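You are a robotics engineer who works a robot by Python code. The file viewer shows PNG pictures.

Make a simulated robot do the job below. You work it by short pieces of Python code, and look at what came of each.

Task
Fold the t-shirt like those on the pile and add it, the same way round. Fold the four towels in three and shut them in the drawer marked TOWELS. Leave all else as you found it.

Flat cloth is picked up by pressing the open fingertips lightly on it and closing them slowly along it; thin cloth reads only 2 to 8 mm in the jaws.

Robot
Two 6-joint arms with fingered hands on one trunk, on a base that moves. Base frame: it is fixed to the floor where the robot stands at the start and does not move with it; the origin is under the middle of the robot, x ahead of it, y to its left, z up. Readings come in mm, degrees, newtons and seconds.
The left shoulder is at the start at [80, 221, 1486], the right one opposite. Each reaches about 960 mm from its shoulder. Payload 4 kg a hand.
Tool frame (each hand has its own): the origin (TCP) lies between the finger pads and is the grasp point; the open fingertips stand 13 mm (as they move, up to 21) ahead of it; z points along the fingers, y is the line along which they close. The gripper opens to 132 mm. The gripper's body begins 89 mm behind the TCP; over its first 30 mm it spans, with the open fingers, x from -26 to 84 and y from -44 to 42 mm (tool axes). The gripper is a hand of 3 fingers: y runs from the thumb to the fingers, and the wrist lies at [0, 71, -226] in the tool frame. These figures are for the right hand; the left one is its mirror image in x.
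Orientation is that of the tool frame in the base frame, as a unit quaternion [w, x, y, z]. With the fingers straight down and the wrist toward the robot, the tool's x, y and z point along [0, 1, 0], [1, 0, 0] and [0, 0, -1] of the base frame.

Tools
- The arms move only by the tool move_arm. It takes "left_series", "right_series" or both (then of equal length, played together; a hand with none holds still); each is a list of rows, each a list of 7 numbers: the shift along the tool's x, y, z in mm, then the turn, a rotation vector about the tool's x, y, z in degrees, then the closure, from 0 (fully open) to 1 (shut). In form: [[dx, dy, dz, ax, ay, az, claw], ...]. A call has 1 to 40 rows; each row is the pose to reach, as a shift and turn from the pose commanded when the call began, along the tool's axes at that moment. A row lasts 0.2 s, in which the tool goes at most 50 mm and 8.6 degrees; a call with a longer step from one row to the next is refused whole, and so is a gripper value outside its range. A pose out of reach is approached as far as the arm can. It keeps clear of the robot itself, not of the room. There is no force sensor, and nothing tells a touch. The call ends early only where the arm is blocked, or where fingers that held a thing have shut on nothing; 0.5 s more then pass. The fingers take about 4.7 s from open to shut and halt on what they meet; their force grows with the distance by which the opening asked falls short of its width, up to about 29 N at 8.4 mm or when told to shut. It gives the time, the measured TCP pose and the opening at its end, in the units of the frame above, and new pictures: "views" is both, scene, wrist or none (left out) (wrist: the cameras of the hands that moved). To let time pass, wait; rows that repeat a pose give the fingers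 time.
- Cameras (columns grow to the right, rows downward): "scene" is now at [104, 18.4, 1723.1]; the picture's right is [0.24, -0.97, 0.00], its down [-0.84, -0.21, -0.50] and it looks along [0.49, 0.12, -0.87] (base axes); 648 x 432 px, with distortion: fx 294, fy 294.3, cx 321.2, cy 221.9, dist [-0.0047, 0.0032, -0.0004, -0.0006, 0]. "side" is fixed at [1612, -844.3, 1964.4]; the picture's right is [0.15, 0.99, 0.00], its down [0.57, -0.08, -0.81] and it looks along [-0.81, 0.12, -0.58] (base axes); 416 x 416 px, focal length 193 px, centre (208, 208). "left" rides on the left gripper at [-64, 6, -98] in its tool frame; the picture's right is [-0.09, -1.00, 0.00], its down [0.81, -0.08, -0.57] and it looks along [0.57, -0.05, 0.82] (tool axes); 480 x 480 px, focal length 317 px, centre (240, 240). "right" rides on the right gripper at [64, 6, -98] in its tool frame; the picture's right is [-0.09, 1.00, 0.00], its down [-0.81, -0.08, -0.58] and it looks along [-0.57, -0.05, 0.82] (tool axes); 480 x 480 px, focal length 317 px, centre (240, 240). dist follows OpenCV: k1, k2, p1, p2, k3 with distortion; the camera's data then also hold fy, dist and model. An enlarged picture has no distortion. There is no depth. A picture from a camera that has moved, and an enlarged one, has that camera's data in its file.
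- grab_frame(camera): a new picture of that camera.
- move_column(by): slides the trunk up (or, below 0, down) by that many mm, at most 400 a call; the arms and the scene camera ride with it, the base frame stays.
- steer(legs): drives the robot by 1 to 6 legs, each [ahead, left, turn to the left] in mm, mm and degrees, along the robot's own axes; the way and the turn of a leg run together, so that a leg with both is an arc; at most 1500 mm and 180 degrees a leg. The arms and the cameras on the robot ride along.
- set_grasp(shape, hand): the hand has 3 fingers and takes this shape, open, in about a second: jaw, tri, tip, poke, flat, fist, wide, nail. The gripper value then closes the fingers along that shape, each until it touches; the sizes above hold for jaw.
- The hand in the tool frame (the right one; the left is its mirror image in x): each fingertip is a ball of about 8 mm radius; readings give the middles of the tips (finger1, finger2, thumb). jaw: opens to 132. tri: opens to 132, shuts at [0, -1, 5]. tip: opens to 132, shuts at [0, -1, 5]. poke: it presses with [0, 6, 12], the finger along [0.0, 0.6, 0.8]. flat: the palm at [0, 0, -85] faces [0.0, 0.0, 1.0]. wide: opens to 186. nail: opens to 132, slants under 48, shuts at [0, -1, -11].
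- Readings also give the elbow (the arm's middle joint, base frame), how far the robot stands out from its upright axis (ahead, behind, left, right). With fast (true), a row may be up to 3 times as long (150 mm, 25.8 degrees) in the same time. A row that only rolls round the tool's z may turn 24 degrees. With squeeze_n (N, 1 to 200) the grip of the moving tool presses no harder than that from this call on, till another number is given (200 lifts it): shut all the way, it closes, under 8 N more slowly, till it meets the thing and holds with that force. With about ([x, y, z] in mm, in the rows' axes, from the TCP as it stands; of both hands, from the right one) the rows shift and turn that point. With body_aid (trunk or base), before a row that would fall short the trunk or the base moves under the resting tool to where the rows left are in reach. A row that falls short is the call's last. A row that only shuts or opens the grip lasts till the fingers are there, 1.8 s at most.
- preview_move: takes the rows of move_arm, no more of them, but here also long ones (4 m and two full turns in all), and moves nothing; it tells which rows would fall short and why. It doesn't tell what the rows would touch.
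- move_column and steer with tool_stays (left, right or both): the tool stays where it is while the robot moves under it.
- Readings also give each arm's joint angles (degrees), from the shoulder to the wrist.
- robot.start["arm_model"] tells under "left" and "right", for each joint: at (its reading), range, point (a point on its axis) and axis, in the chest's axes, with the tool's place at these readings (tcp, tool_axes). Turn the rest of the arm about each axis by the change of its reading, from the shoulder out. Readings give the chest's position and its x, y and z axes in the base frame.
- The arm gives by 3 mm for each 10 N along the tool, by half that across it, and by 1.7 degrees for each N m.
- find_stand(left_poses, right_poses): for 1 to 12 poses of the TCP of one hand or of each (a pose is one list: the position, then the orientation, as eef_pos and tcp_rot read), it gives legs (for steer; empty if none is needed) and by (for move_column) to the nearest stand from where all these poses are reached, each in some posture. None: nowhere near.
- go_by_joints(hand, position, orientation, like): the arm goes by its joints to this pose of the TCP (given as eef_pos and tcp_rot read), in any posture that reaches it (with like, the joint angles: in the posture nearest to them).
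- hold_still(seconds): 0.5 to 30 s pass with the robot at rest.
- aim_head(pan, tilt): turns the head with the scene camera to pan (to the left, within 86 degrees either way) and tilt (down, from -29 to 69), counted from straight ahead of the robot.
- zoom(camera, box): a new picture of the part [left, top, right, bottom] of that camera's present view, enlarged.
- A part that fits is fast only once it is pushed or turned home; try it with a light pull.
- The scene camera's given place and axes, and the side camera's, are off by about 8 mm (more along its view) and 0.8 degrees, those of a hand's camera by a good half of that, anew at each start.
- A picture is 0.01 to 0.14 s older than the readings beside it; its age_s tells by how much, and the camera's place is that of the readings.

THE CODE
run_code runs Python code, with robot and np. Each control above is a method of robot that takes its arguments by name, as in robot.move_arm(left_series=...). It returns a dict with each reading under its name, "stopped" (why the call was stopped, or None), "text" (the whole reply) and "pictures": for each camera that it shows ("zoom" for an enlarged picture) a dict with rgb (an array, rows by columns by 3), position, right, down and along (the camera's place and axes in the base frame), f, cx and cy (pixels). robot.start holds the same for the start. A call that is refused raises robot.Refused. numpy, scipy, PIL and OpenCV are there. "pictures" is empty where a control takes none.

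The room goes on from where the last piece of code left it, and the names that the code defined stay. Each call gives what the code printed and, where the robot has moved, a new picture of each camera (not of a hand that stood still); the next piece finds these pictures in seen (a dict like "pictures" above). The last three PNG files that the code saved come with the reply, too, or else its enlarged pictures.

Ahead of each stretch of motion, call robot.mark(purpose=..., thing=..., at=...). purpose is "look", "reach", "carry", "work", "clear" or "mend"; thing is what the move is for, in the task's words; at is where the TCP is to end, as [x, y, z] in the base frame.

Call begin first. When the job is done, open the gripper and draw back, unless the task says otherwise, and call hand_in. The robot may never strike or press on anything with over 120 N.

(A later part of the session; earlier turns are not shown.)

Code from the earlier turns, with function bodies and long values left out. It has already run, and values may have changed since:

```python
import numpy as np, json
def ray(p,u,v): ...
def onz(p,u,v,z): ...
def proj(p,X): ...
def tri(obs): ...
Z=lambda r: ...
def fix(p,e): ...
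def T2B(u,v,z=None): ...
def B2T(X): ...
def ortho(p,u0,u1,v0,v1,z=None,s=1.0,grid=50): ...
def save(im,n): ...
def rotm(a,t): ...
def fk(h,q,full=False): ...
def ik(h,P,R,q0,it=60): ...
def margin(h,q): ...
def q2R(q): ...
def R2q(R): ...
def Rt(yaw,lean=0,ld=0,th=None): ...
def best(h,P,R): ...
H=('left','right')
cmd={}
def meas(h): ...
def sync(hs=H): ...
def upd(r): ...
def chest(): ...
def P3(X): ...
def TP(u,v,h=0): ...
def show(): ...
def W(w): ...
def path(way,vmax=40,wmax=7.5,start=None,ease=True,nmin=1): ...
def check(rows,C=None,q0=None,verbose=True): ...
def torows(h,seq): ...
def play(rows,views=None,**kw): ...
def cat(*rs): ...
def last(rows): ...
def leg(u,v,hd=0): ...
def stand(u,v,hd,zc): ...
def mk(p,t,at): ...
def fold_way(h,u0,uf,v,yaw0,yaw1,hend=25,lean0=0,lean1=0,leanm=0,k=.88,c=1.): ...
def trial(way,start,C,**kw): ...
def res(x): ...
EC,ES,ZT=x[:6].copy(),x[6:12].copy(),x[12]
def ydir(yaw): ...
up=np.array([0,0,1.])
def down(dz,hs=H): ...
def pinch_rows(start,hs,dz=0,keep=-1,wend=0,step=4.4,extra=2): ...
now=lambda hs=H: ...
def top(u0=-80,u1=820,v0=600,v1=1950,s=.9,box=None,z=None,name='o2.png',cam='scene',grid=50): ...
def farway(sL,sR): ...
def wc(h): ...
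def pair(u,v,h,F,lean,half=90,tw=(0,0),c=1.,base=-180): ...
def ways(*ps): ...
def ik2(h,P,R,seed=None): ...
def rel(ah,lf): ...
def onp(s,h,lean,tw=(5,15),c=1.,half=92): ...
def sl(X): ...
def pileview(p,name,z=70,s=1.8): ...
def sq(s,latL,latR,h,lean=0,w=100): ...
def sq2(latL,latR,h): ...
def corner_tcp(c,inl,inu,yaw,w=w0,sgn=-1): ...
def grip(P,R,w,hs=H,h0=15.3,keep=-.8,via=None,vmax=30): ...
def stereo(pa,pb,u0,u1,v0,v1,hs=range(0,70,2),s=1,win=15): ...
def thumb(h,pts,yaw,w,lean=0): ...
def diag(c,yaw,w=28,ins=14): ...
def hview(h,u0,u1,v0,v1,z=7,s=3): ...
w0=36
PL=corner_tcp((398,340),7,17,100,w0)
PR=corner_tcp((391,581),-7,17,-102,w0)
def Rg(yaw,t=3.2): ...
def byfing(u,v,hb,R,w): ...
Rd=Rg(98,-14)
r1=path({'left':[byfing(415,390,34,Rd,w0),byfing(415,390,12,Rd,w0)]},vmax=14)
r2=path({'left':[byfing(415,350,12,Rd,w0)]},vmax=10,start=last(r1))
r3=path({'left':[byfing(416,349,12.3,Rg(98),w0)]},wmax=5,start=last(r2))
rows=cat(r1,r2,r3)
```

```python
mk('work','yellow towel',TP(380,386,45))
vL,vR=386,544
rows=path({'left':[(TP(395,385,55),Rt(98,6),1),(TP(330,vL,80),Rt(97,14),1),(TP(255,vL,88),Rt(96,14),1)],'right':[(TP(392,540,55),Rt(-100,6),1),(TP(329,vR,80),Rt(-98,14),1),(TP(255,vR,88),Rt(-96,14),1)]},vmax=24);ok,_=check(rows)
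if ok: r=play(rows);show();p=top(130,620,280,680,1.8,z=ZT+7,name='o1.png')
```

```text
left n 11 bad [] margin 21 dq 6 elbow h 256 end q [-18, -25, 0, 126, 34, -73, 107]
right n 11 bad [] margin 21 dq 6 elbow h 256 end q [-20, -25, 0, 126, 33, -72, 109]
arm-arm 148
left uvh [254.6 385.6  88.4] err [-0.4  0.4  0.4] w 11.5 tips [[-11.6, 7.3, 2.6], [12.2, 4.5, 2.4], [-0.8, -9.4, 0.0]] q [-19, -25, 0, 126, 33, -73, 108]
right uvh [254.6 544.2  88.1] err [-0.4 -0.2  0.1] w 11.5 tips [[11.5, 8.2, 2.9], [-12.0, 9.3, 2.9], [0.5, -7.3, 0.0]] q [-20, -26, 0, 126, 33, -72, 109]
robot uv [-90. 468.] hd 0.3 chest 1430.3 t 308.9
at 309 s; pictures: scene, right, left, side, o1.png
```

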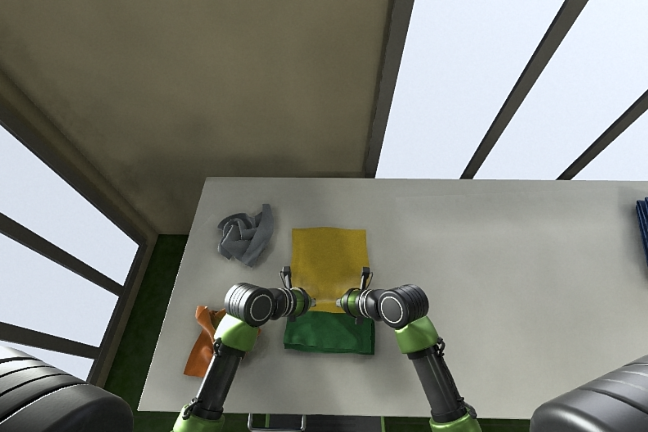

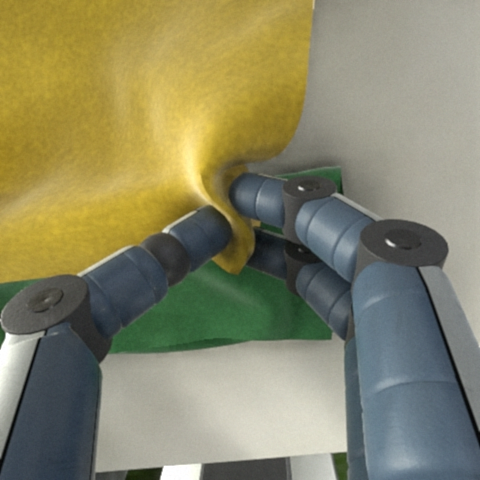

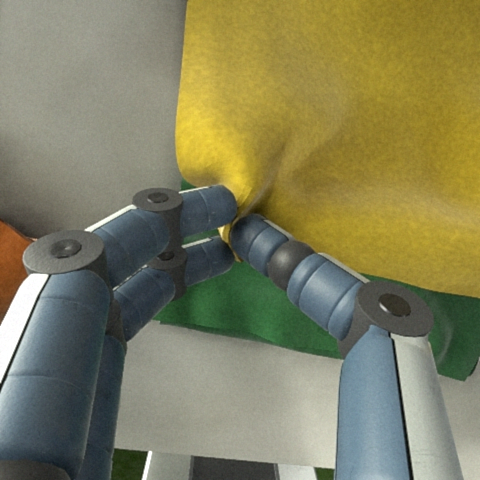

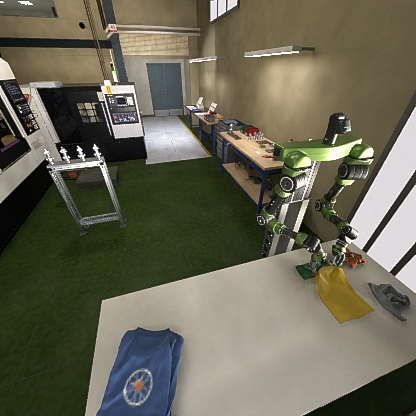

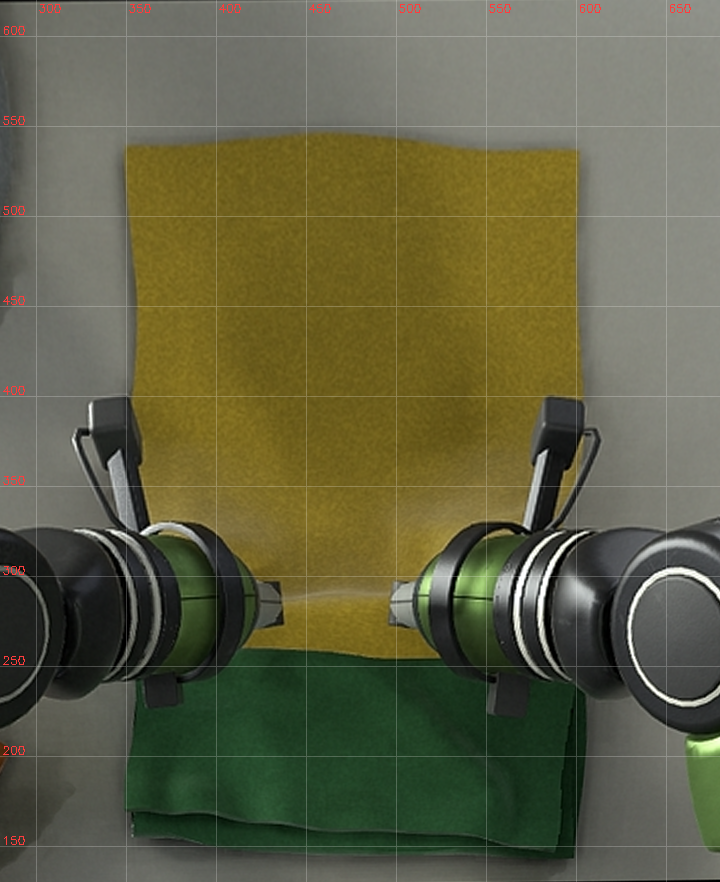

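```python
vL,vR=392,552
rows=path({'left':[(TP(308,390,84),Rt(94,-6),1),(TP(352,vL,66),Rt(92,-22),1),(TP(371,vL,44),Rt(90,-30),1)],'right':[(TP(308,548,84),Rt(-94,-6),1),(TP(352,vR,66),Rt(-92,-22),1),(TP(371,vR,44),Rt(-90,-30),1)]},vmax=22);ok,_=check(rows)
if ok: r=play(rows);show();p=top(230,620,280,680,1.8,z=ZT+9,name='o1.png')
```

```text
left n 9 bad [] margin 10 dq 11 elbow h 257 end q [-9, 20, 0, 67, 46, -104, 114]
right n 9 bad [] margin 10 dq 11 elbow h 256 end q [-7, 20, 0, 68, 45, -105, 114]
arm-arm 158
left uvh [370.  391.8  44.8] err [-1.   0.1  0.8] w 11.2 tips [[-11.6, 7.3, 2.6], [12.2, 4.5, 2.4], [0.0, -7.6, 0.3]] q [-9, 19, 0, 69, 46, -105, 116]
right uvh [370.3 551.9  44.6] err [-0.7 -0.   0.6] w 11.5 tips [[11.5, 8.2, 2.9], [-12.0, 9.3, 2.9], [0.5, -7.3, 0.0]] q [-7, 19, 0, 70, 46, -106, 114]
robot uv [-90. 468.] hd 0.3 chest 1430.3 t 311.3
at 311 s; pictures: scene, right, left, side, o1.png
```

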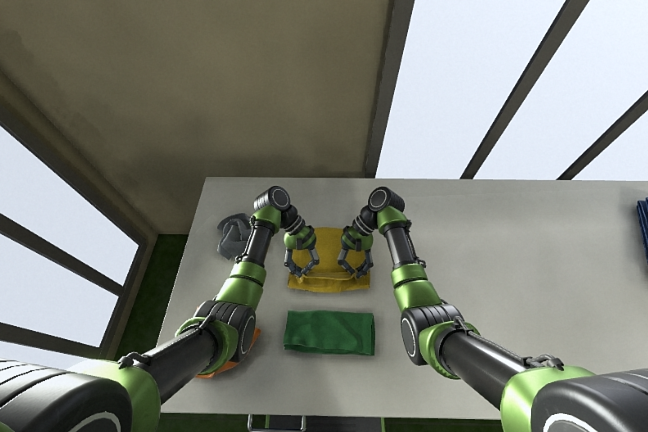

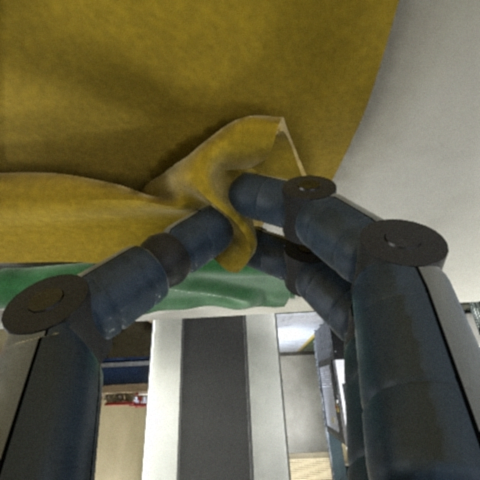

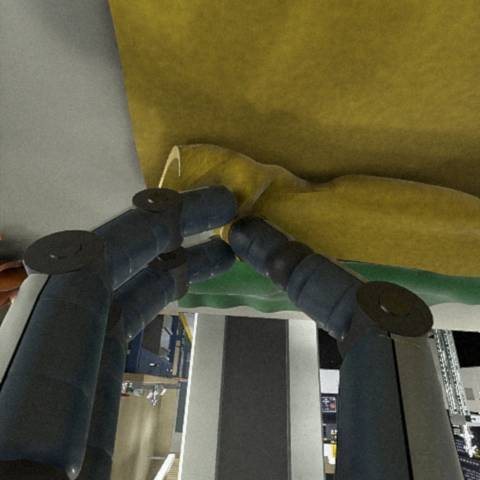

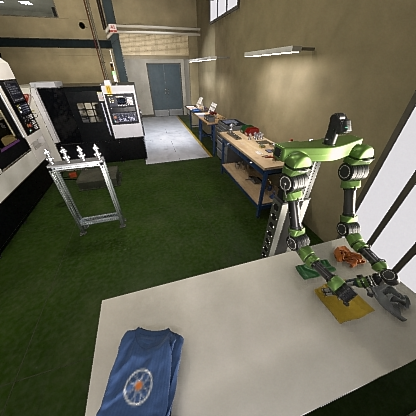

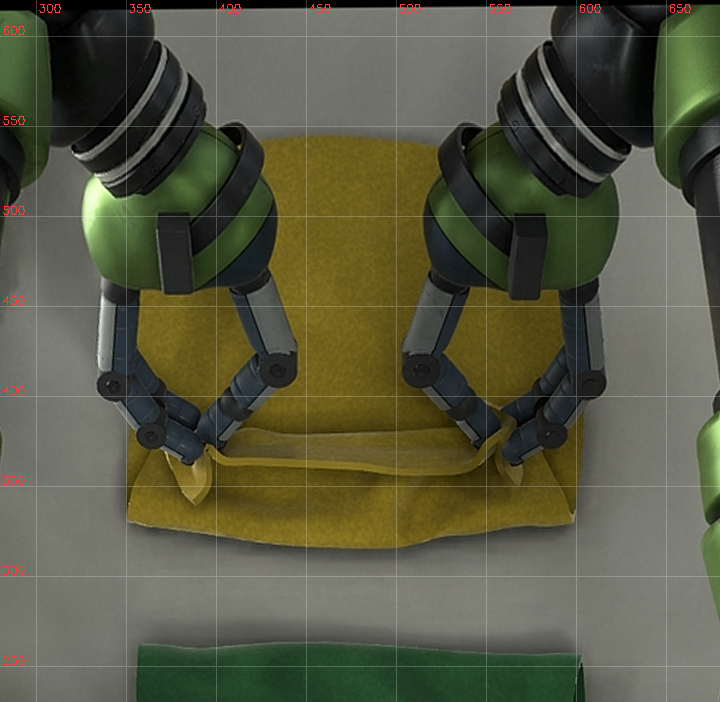

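```python
mk('clear','yellow towel',TP(490,378,80))
r1=path({'left':[(TP(369,vL-14,44),Rt(90,-30),W(36))],'right':[(TP(369,vR+14,44),Rt(-90,-30),W(36))]},ease=False,nmin=7)
r2=path({'left':[(TP(415,372,52),Rt(90,-18),W(36)),(TP(490,376,85),Rt(86,2),W(34))],'right':[(TP(415,574,52),Rt(-90,-18),W(36)),(TP(490,574,85),Rt(-86,2),W(34))]},vmax=28,start=last(r1))
rows=cat(r1,r2);ok,_=check(rows)
if ok: r=play(rows);show();p=top(230,620,280,680,1.8,z=ZT+9,name='o1.png');save(Z(robot.zoom(camera='side',box=[305,270,385,350]))['rgb'],'o2.png')
```

```text
left n 14 bad [] margin 9 dq 4 elbow h 291 end q [-7, 19, 0, 80, 40, -94, 97]
right n 14 bad [] margin 8 dq 4 elbow h 289 end q [-5, 19, 0, 81, 40, -95, 96]
arm-arm 164
left uvh [490.  375.4  84.4] err [-0.1  0.6 -0.6] w 34.2 tips [[-12.1, 24.7, 4.9], [12.2, 25.7, 5.7], [0.4, -25.7, 3.8]] q [-7, 19, 0, 81, 40, -94, 97]
right uvh [490.2 574.6  85.1] err [ 0.3 -0.5  0.1] w 35.3 tips [[12.2, 25.5, 4.3], [-12.0, 25.2, 5.0], [0.6, -27.5, 3.4]] q [-5, 18, 0, 82, 40, -96, 96]
robot uv [-90. 468.] hd 0.3 chest 1430.3 t 314.7
at 315 s; pictures: scene, right, left, side, o1.png, o2.png
```

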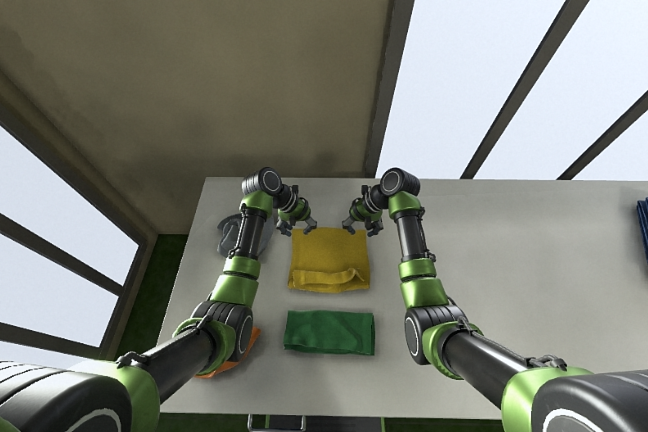

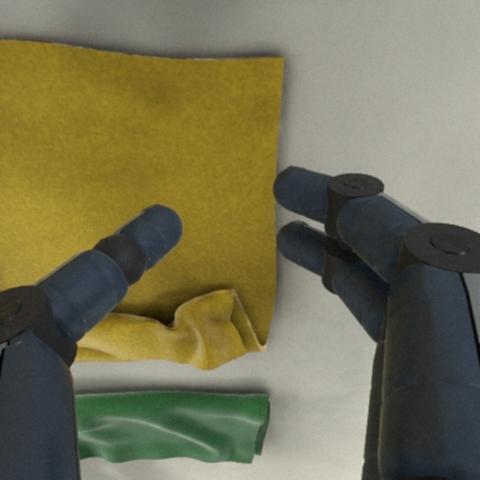

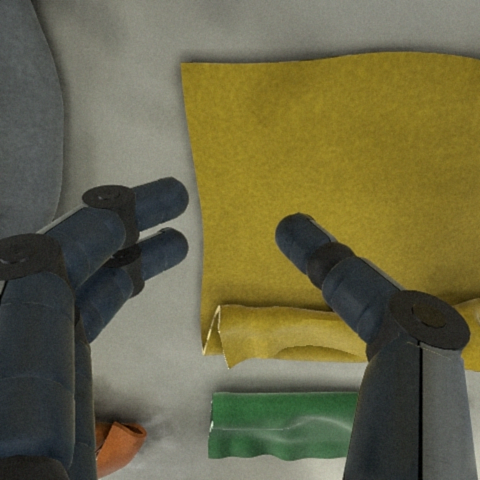

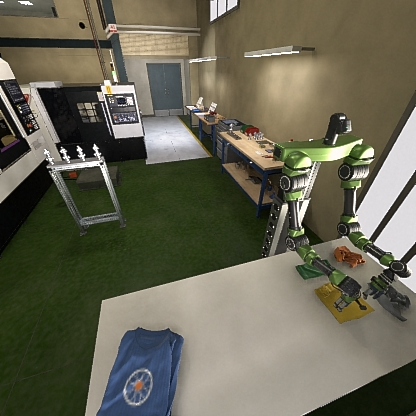

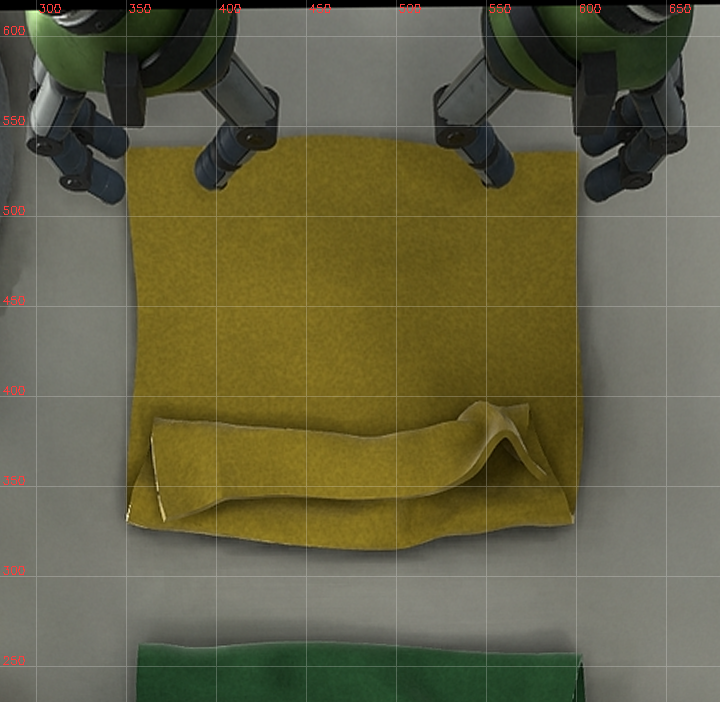

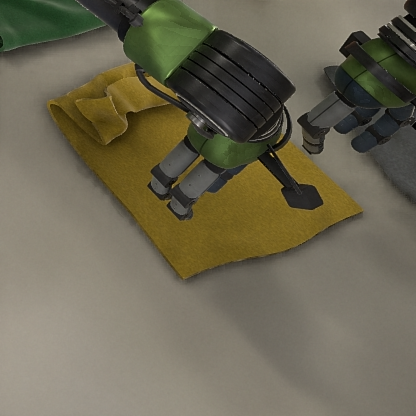

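```python
g1,g2=wc('left'),wc('right')
def fromortho(p,u,v,z): return tuple(proj(p,TP(u,v,z))[0])
for (u_,v_),g_,px in [((329.4,371.7),g1,(229,367)),((387,365),g1,(218,305)),((356,583),g2,(246,352)),((395,573),g2,(234,289))]:
    X,e=tri([(p,*fromortho(p,u_,v_,9)),(g_,*px)]);print(P3(X).round(0),e)
for hh in (20,30,40): print(hh,P3(onz(g1,310,361,ZT+hh)).round(0),P3(onz(p,*fromortho(p,344,425,9),ZT+hh)).round(0),'|',P3(onz(g2,203,370,ZT+hh)).round(0),P3(onz(p,*fromortho(p,378,560,9),ZT+hh)).round(0))
```

```text
[324. 372.  23.] [1.1, 1.1]
[385. 364.  14.] [1.6, 1.6]
[348. 579.  30.] [1.0, 1.0]
[394. 571.  11.] [1.3, 1.3]
20 [329. 438.  20.] [340. 425.  20.] | [312. 541.  20.] [373. 559.  20.]
30 [343. 434.  30.] [336. 426.  30.] | [326. 543.  30.] [369. 558.  30.]
40 [357. 430.  40.] [333. 426.  40.] | [340. 545.  40.] [365. 556.  40.]
at 315 s; pictures: none, as the robot has not moved
```

```python
mk('mend','yellow towel',TP(430,400,28))
r1=path({'left':thumb('left',[(345,432,85),(319,432,45),(319,432,22)],92,36),'right':thumb('right',[(350,548,95),(330,550,55),(330,550,31)],-92,36)},vmax=35)
r2=path({'left':thumb('left',[(338,430,24),(358,426,36),(380,420,38),(405,412,29),(428,406,24),(445,404,45),(490,402,75)],92,36),
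         'right':thumb('right',[(346,551,31),(364,552,34),(384,554,38),(407,557,31),(430,560,25),(447,558,45),(490,550,75)],-92,36)},vmax=16,start=last(r1))
rows=cat(r1,r2);ok,_=check(rows)
if ok: r=play(rows);p=top(230,620,280,680,1.8,z=ZT+9,name='o1.png');save(Z(robot.zoom(camera='side',box=[305,270,385,350]))['rgb'],'o2.png')
```

```text
left n 24 bad [] margin 20 dq 7 elbow h 256 end q [-7, 19, 0, 79, 40, -91, 102]
right n 24 bad [] margin 17 dq 7 elbow h 256 end q [-5, 19, 0, 80, 40, -92, 101]
arm-arm 170
at 320 s; pictures: scene, right, left, side, o1.png, o2.png
```

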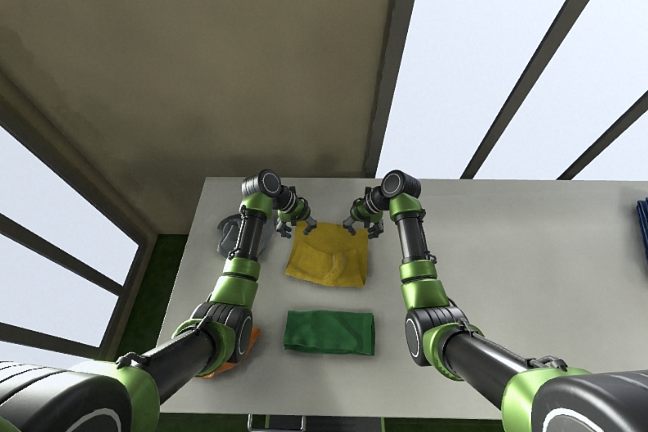

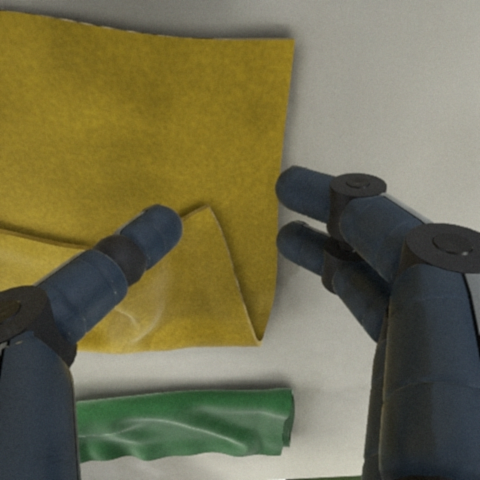

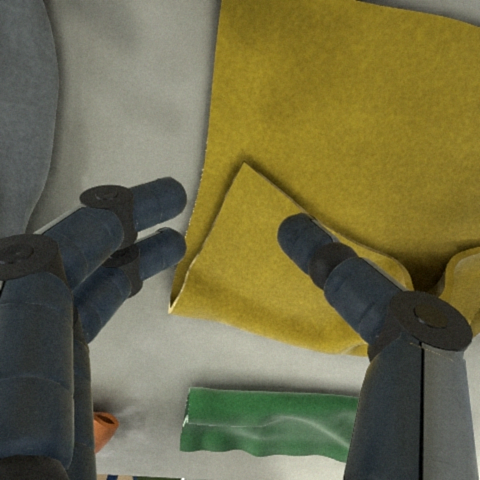

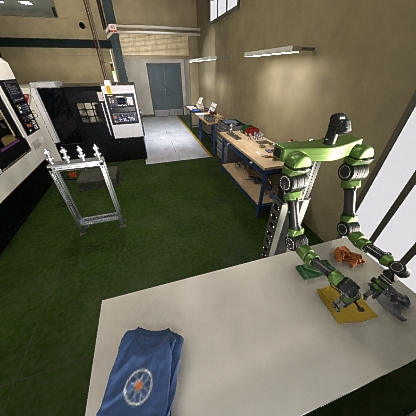

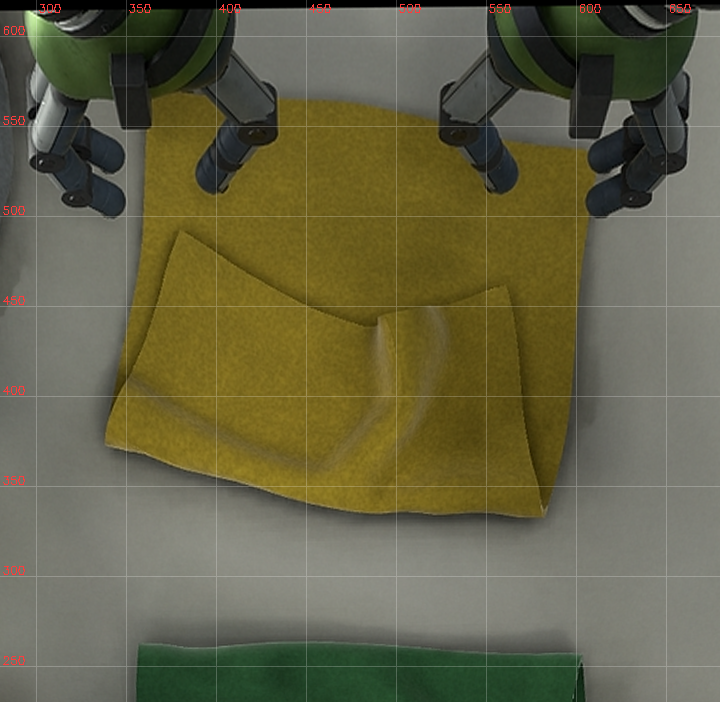

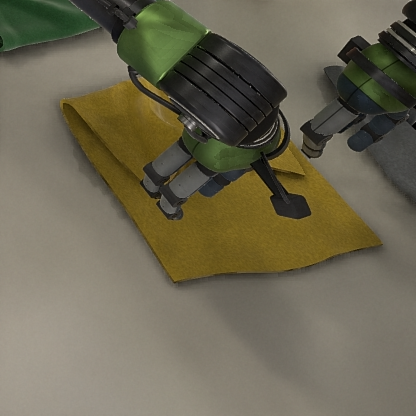

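```python
w0=32;hd=(w0+17)/2
def flap_tcp(c,yaw,side,inl=6,inu=17,w=32):
    y=ydir(yaw);back=ydir(yaw+90*side)   # side=+1 left hand, -1 right: direction toward the fold
    return TP(*c)+back*inu-y*(inl+(w+17)/2)
PL=flap_tcp((491,380),66,1);PR=flap_tcp((460,562),-80,-1);print(P3(PL),P3(PR))
mk('mend','yellow towel',PL+up*22)
r1=path({'left':[(PL+up*50,Rg(66),W(w0)),(PL+up*22,Rg(66),W(w0))],'right':[(PR+up*55,Rg(-80),W(w0)),(PR+up*22,Rg(-80),W(w0))]},vmax=18);ok,_=check(r1)
```

```text
[463.064 400.949   0.   ] [437.962 534.915   0.   ]
left n 8 bad [] margin 15 dq 6 elbow h 291 end q [-12, 21, 0, 68, 36, -97, 79]
right n 8 bad [] margin 20 dq 3 elbow h 277 end q [-12, 14, 0, 78, 37, -90, 93]
arm-arm 126
at 320 s; pictures: none, as the robot has not moved
```

```python
w0=29
PL=flap_tcp((491,380),70,1,4,17,w0);PR=flap_tcp((460,562),-84,-1,4,17,w0);print(P3(PL),P3(PR))
r1=path({'left':[(PL+up*50,Rg(70),W(w0)),(PL+up*22,Rg(70),W(w0))],'right':[(PR+up*55,Rg(-84),W(w0)),(PR+up*22,Rg(-84),W(w0))]},vmax=18);ok,_=check(r1)
t=robot.preview_move(**{h+'_series':torows(h,r1[h]) for h in H})['text'];print(t[:200])
if ok and t.startswith('every'):
    r=play(r1);show();save(np.concatenate([wc(h)['rgb'] for h in H],1),'o1.png')
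    r=play(pinch_rows(now(),H,keep=.4,dz=-1.5));show()
```

```text
[465.791 399.557   0.   ] [440.271 536.925   0.   ]
left n 8 bad [] margin 17 dq 5 elbow h 291 end q [-11, 21, 0, 69, 36, -95, 82]
right n 8 bad [] margin 22 dq 2 elbow h 277 end q [-11, 13, 0, 79, 37, -88, 96]
arm-arm 129
every row is in reach
left fingertips at the last pose, as now bent (base frame): [[1138.0, 160.0, 815.0], [1115.0, 164.0, 815.0], [1116.0, 110.0, 813.0]]
right fingertips at the last pose, as now ben
left uvh [465.7 399.4  23.2] err [-0.1  0.1  1.2] w 28.8 tips [[-12.7, 23.4, 5.2], [12.0, 21.7, 4.4], [0.3, -23.2, 3.6]] q [-11, 20, 0, 70, 37, -95, 83]
right uvh [439.9 537.   23.2] err [-0.3 -0.1  1.2] w 28.8 tips [[12.0, 22.1, 5.4], [-12.6, 21.6, 5.9], [0.1, -24.2, 3.8]] q [-11, 13, 0, 80, 37, -88, 96]
robot uv [-90. 468.] hd 0.3 chest 1430.4 t 322.4
left uvh [466.8 394.2  20.4] err [-0.8  0.5 -0.1] w 9.7 tips [[-11.6, 6.4, 1.2], [11.9, 7.0, 2.7], [-0.1, -5.9, -0.3]] q [-11, 20, 0, 69, 36, -95, 82]
right uvh [440.6 542.1  21.1] err [-0.1 -0.3  0.6] w 9.4 tips [[12.2, 5.5, 3.2], [-11.4, 7.5, 3.1], [0.6, -5.4, 0.7]] q [-11, 13, 0, 79, 37, -89, 95]
robot uv [-90. 468.] hd 0.3 chest 1430.3 t 324.6
at 325 s; pictures: scene, right, left, side, o1.png
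```

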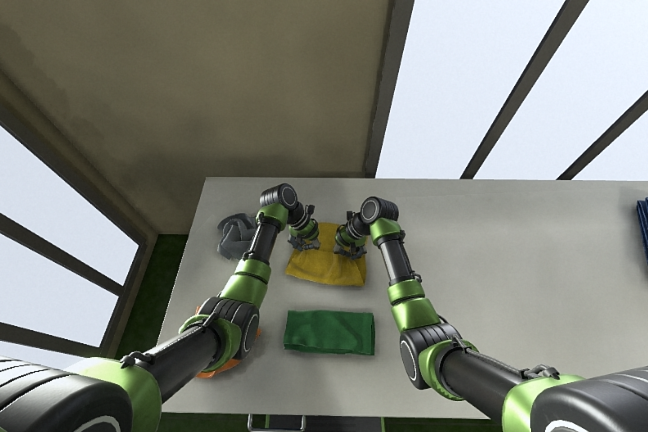

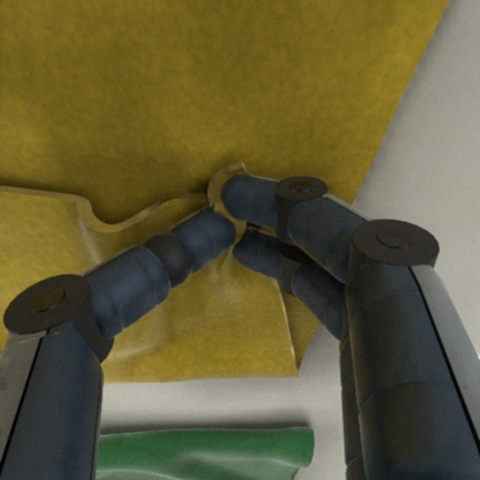

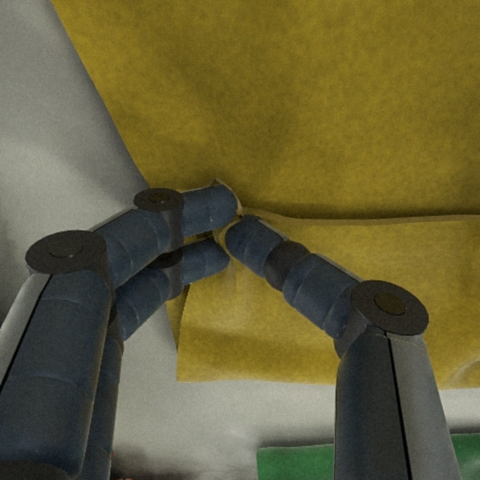

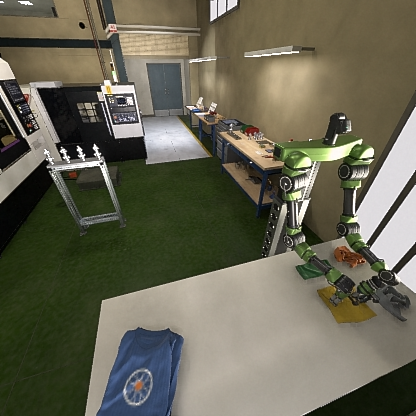

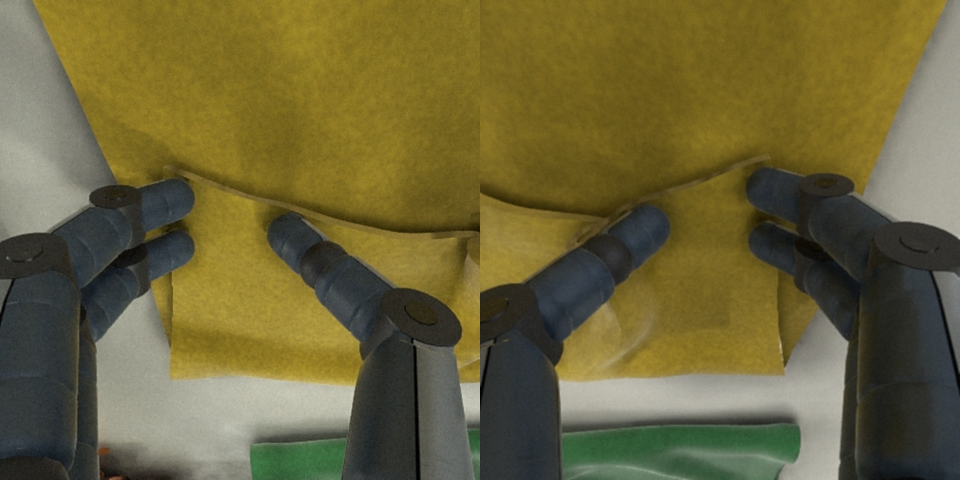

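```python
rows=path({'left':[(TP(445,388,55),Rt(76,8),1),(TP(385,382,80),Rt(83,18),1),(TP(412,385,52),Rt(83,6),1),(TP(424,386,30),Rg(83),1)],'right':[(TP(422,546,55),Rt(-90,8),1),(TP(365,545,80),Rt(-97,18),1),(TP(392,548,52),Rt(-97,6),1),(TP(404,549,30),Rg(-97),1)]},vmax=22);ok,_=check(rows)
if ok: r=play(rows);show();p=top(260,620,280,680,1.8,z=ZT+9,name='o1.png')
```

```text
left n 10 bad [] margin 20 dq 10 elbow h 256 end q [-11, 11, 0, 83, 37, -91, 95]
right n 10 bad [] margin 27 dq 9 elbow h 256 end q [-11, 5, 0, 90, 35, -84, 108]
arm-arm 143
left uvh [422.9 385.4  29.8] err [-1.1  0.5 -0.2] w 9.4 tips [[-12.7, 7.3, 3.8], [11.9, 7.0, 2.7], [-0.1, -5.9, -0.3]] q [-11, 10, 0, 84, 37, -92, 95]
right uvh [403.5 549.8  30.7] err [-0.4 -0.9  0.7] w 7.9 tips [[12.6, 4.8, 2.6], [-12.2, 7.5, 4.4], [0.6, -5.4, 0.7]] q [-11, 5, 0, 91, 35, -84, 108]
robot uv [-90. 468.] hd 0.3 chest 1430.3 t 327.3
at 327 s; pictures: scene, right, left, side, o1.png
```

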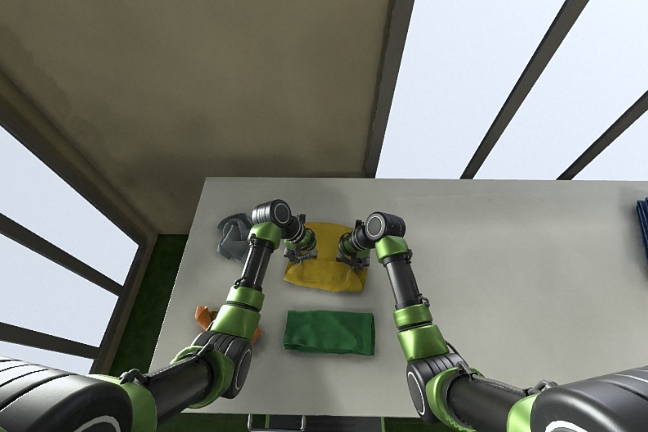

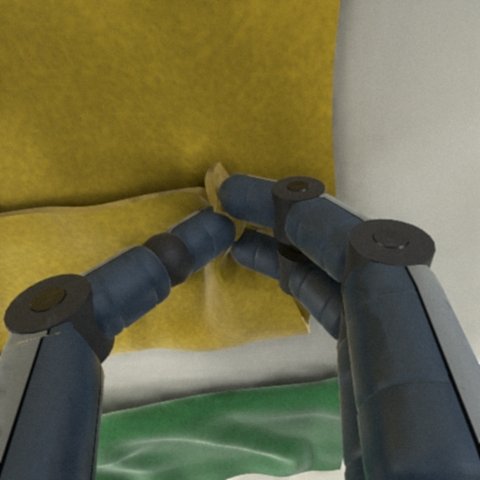

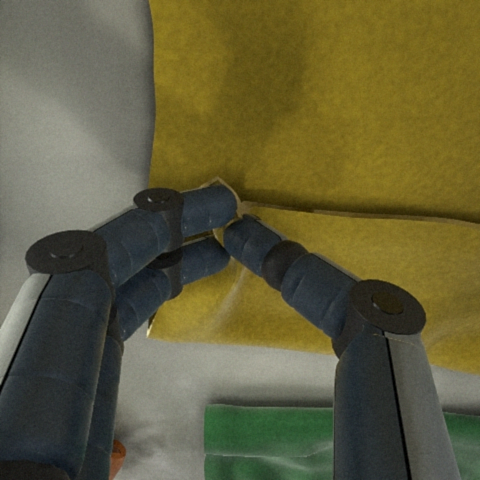

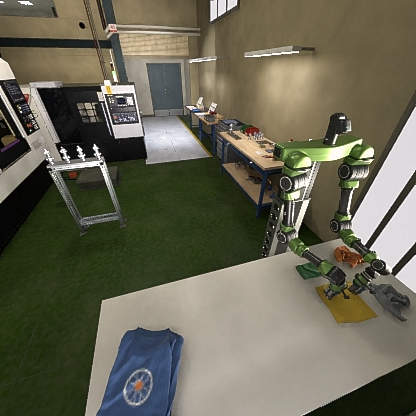

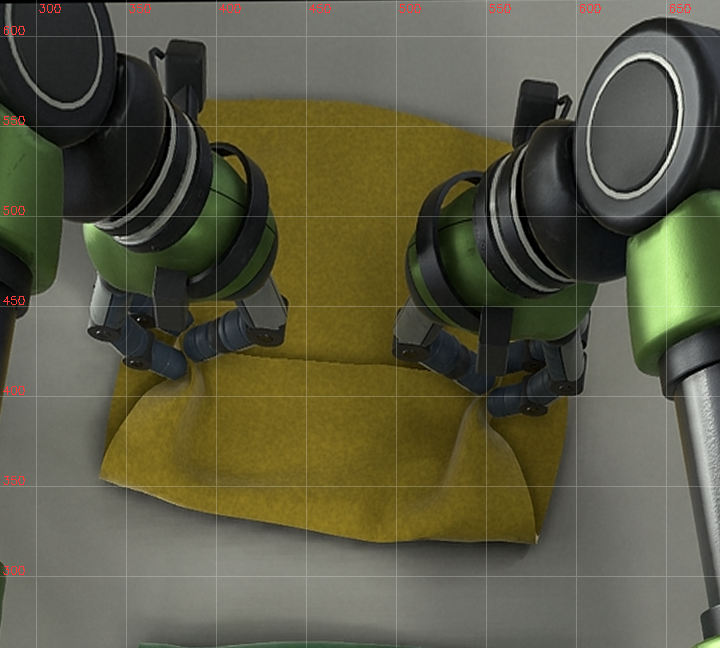

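```python
show()
p=top(50,750,50,750,1.2,name='a.png')
```

```text
left uvh [422.9 385.4  29.8] err [-1.1  0.5 -0.2] w 9.4 tips [[-12.7, 7.3, 3.8], [11.9, 7.0, 2.7], [-0.1, -5.9, -0.3]] q [-11, 10, 0, 84, 37, -92, 95]
right uvh [403.5 549.8  30.7] err [-0.4 -0.9  0.7] w 7.9 tips [[12.6, 4.8, 2.6], [-12.2, 7.5, 4.4], [0.6, -5.4, 0.7]] q [-11, 5, 0, 91, 35, -84, 108]
robot uv [-90. 468.] hd 0.3 chest 1430.3 t 327.3
at 327 s; pictures: a.png
```

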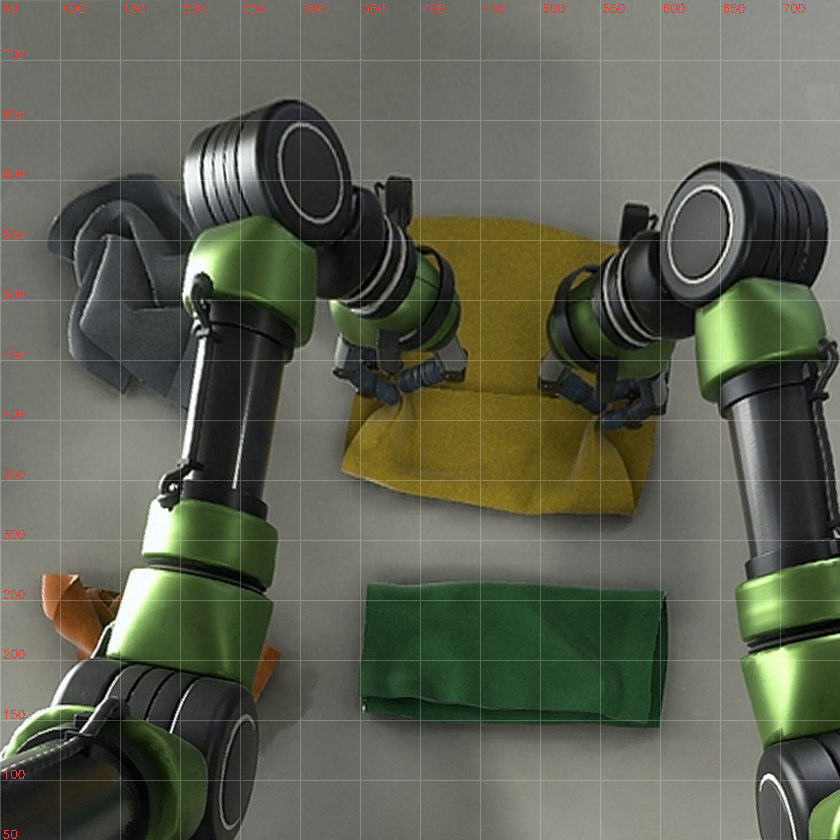

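```python
from PIL import Image
a=robot.grab_frame(camera='left')['pictures']['left']['rgb'];b=robot.grab_frame(camera='right')['pictures']['right']['rgb']
Image.fromarray(np.hstack([a,b])).resize((1440,720)).save('b.png')
```

```text
at 327 s; pictures: b.png
```

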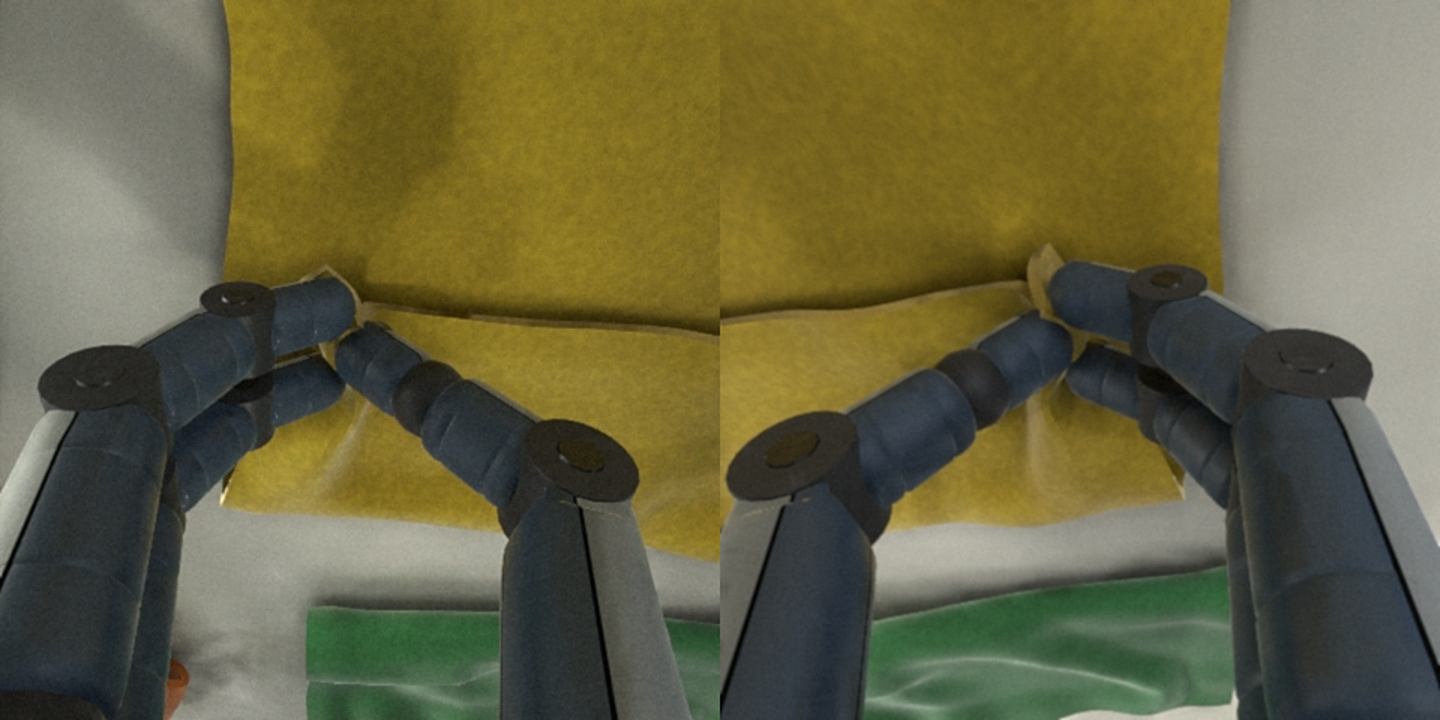

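```python
mk('work','yellow towel: lay the first flap down',TP(423,385,23))
yw={'left':83,'right':-97}
P0={h:cmd[h][0]-up*(P3(cmd[h][0])[2]-23.5) for h in H}
r1=path({h:[(P0[h],cmd[h][1],1.)] for h in H},nmin=2)
rows={h:[] for h in H}
for h in H:
    y=ydir(yw[h]);R=cmd[h][1]
    for w in (10,14,18,22,26,30,34,34):
        rows[h].append((P0[h]+y*(w-8)/2*0.9,R,W(w)))
r2=cat(r1,rows)
r3=path({h:[(last(r2)[h][0]+up*45,cmd[h][1],W(34))] for h in H},start=last(r2),vmax=20)
rows=cat(r2,r3);ok,_=check(rows);assert ok
play(rows);show()
p=top(250,650,280,680,2.2,name='a.png',grid=20)
a=wc('left')['rgb'];b=wc('right')['rgb']
Image.fromarray(np.hstack([a,b])).resize((1440,720)).save('b.png')
```

```text
left n 16 bad [] margin 18 dq 2 elbow h 272 end q [-9, 11, 0, 90, 37, -97, 98]
right n 16 bad [] margin 25 dq 2 elbow h 263 end q [-10, 5, 0, 97, 35, -90, 111]
arm-arm 153
left uvh [425.2 373.8  68.2] err [-0.4  0.6 -0.3] w 33.1 tips [[-13.0, 25.2, 4.2], [11.9, 24.8, 4.5], [-0.1, -25.9, 4.1]] q [-9, 10, 0, 90, 37, -97, 98]
right uvh [402.5 561.1  68.5] err [-0.  -0.5 -0. ] w 33.5 tips [[11.6, 24.6, 5.2], [-11.9, 25.5, 4.9], [-0.4, -25.9, 3.9]] q [-10, 4, 0, 98, 35, -90, 110]
robot uv [-90. 468.] hd 0.3 chest 1430.3 t 331.2
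at 331 s; pictures: scene, right, left, side, a.png, b.png
```

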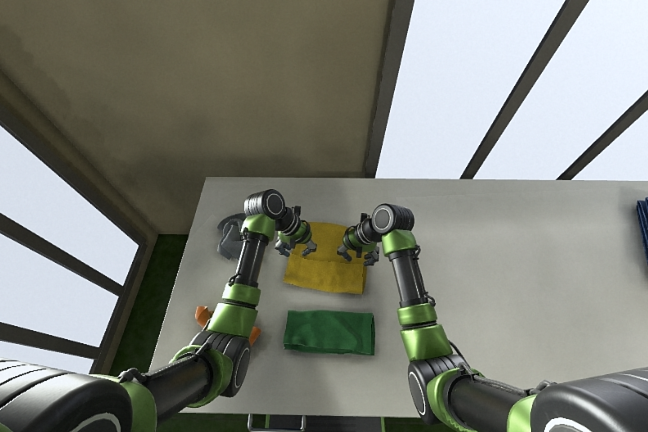

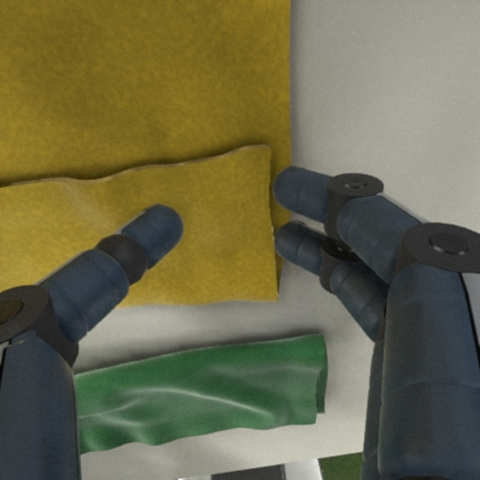

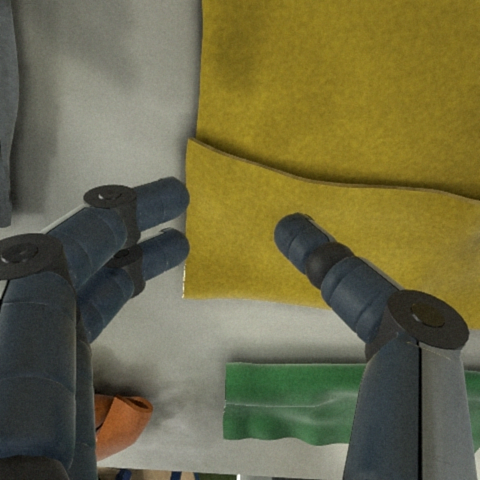

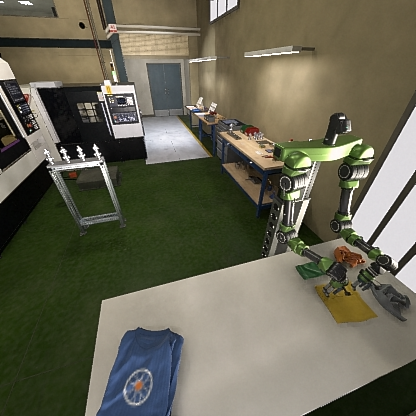

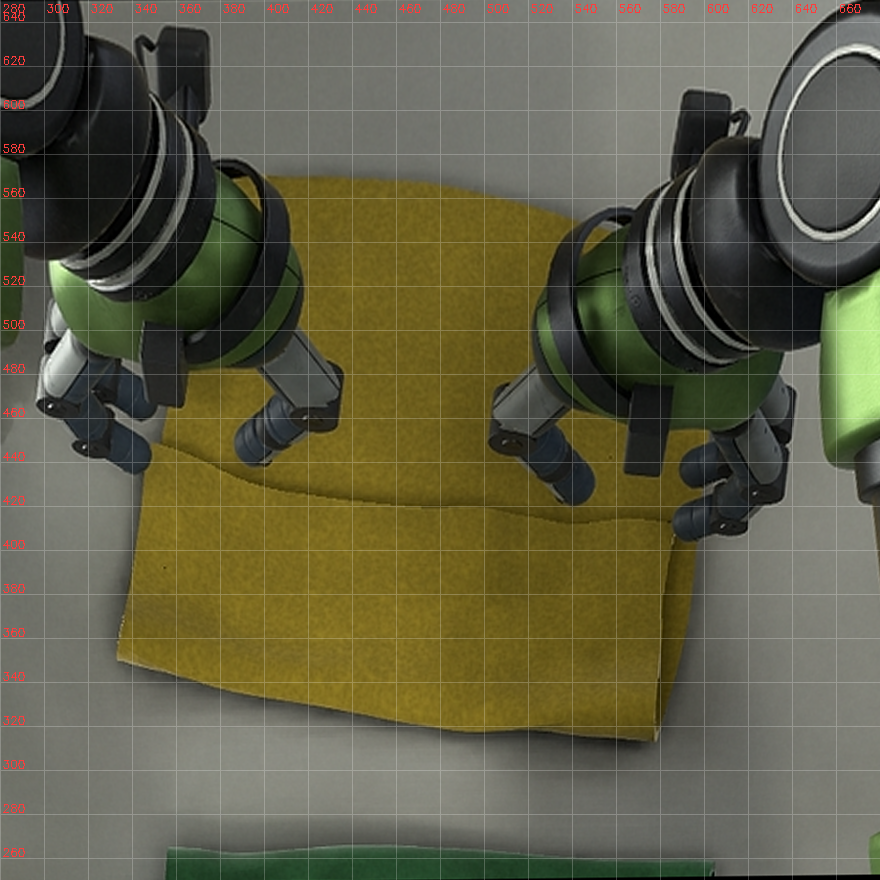

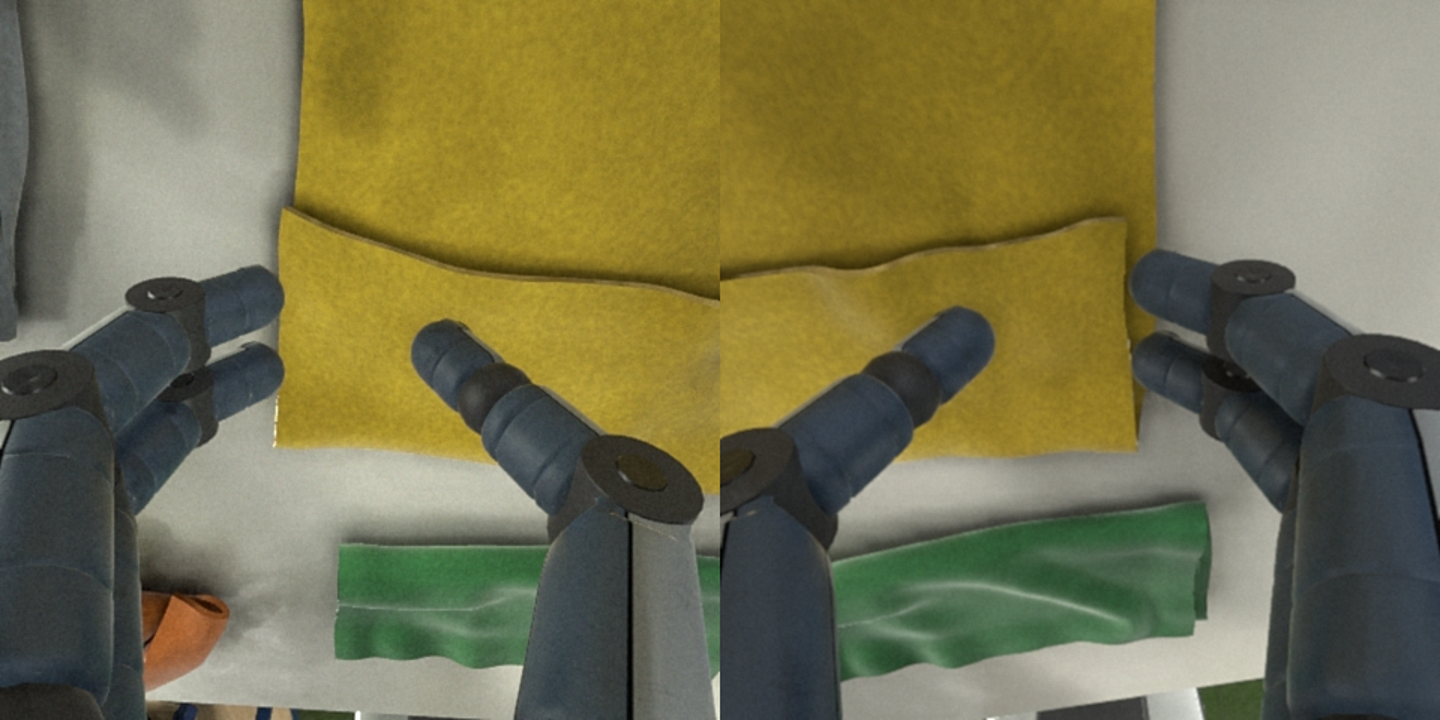

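```python
p=top(250,650,280,680,2.2,name='a.png',grid=20,cam='side')
cL,cR=(567,360),(537,608)
yw={'left':84,'right':-96}
PG={'left':flap_tcp(cL,84,1,inl=6,inu=17,w=34),'right':flap_tcp(cR,-96,-1,inl=6,inu=17,w=34)}
for h in H:print(P3(PG[h]))
r1=path({h:[(PG[h]+up*55,Rg(yw[h]),W(34))] for h in H})
check(r1)
def hp(u,v,h,F,lean,half,tw=0,c=1.):
    C=TP(u,v,h);l=ydir(F+90)
    return {'left':(C+l*half,Rt(F+90+tw,lean,F),c),'right':(C-l*half,Rt(F-90-tw,lean,F),c)}
S=hp(535,482,16,-6,0,84)
for tw in (0,15):
    way=ways(hp(525,481,60,-6,15,84,tw/3),hp(470,475,105,-6,40,84,tw*.7),hp(400,467,85,-6,62,84,tw),hp(365,463,48,-6,76,84,tw))
    trial(way,S,chest())
```

```text
[546.8  389.55   0.  ]
[523.386 574.896   0.   ]
left n 6 bad [] margin 18 dq 9 elbow h 275 end q [-9, 32, 0, 55, 37, -87, 91]
right n 6 bad [] margin 25 dq 7 elbow h 265 end q [-6, 24, 0, 68, 36, -85, 101]
arm-arm 176
 start left [ -8.  34.   0.  45.  41. -80.  84.] 0 elbow [ 317.  185. -288.]
 start right [ -5.  26.   0.  59.  40. -78.  96.] 0 elbow [ 273. -203. -321.]
left n 13 bad [] margin 34 dq 22 elbow h 256 end q [-13, -24, 0, 90, 106, -35, -17]
right n 13 bad [(12, 50)] margin 0 dq 86 elbow h 257 end q [-34, -25, 0, 91, 164, -14, -78]
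arm-arm 168
 start left [ -8.  34.   0.  45.  41. -80.  84.] 0 elbow [ 317.  185. -288.]
 start right [ -5.  26.   0.  59.  40. -78.  96.] 0 elbow [ 273. -203. -321.]
left n 13 bad [] margin 34 dq 27 elbow h 256 end q [-14, -23, 0, 86, 125, -39, -23]
right n 13 bad [(10, 7), (11, 100), (12, 117)] margin 0 dq 99 elbow h 256 end q [-38, -24, 0, 84, 164, -28, -80]
arm-arm 168
at 331 s; pictures: a.png
```

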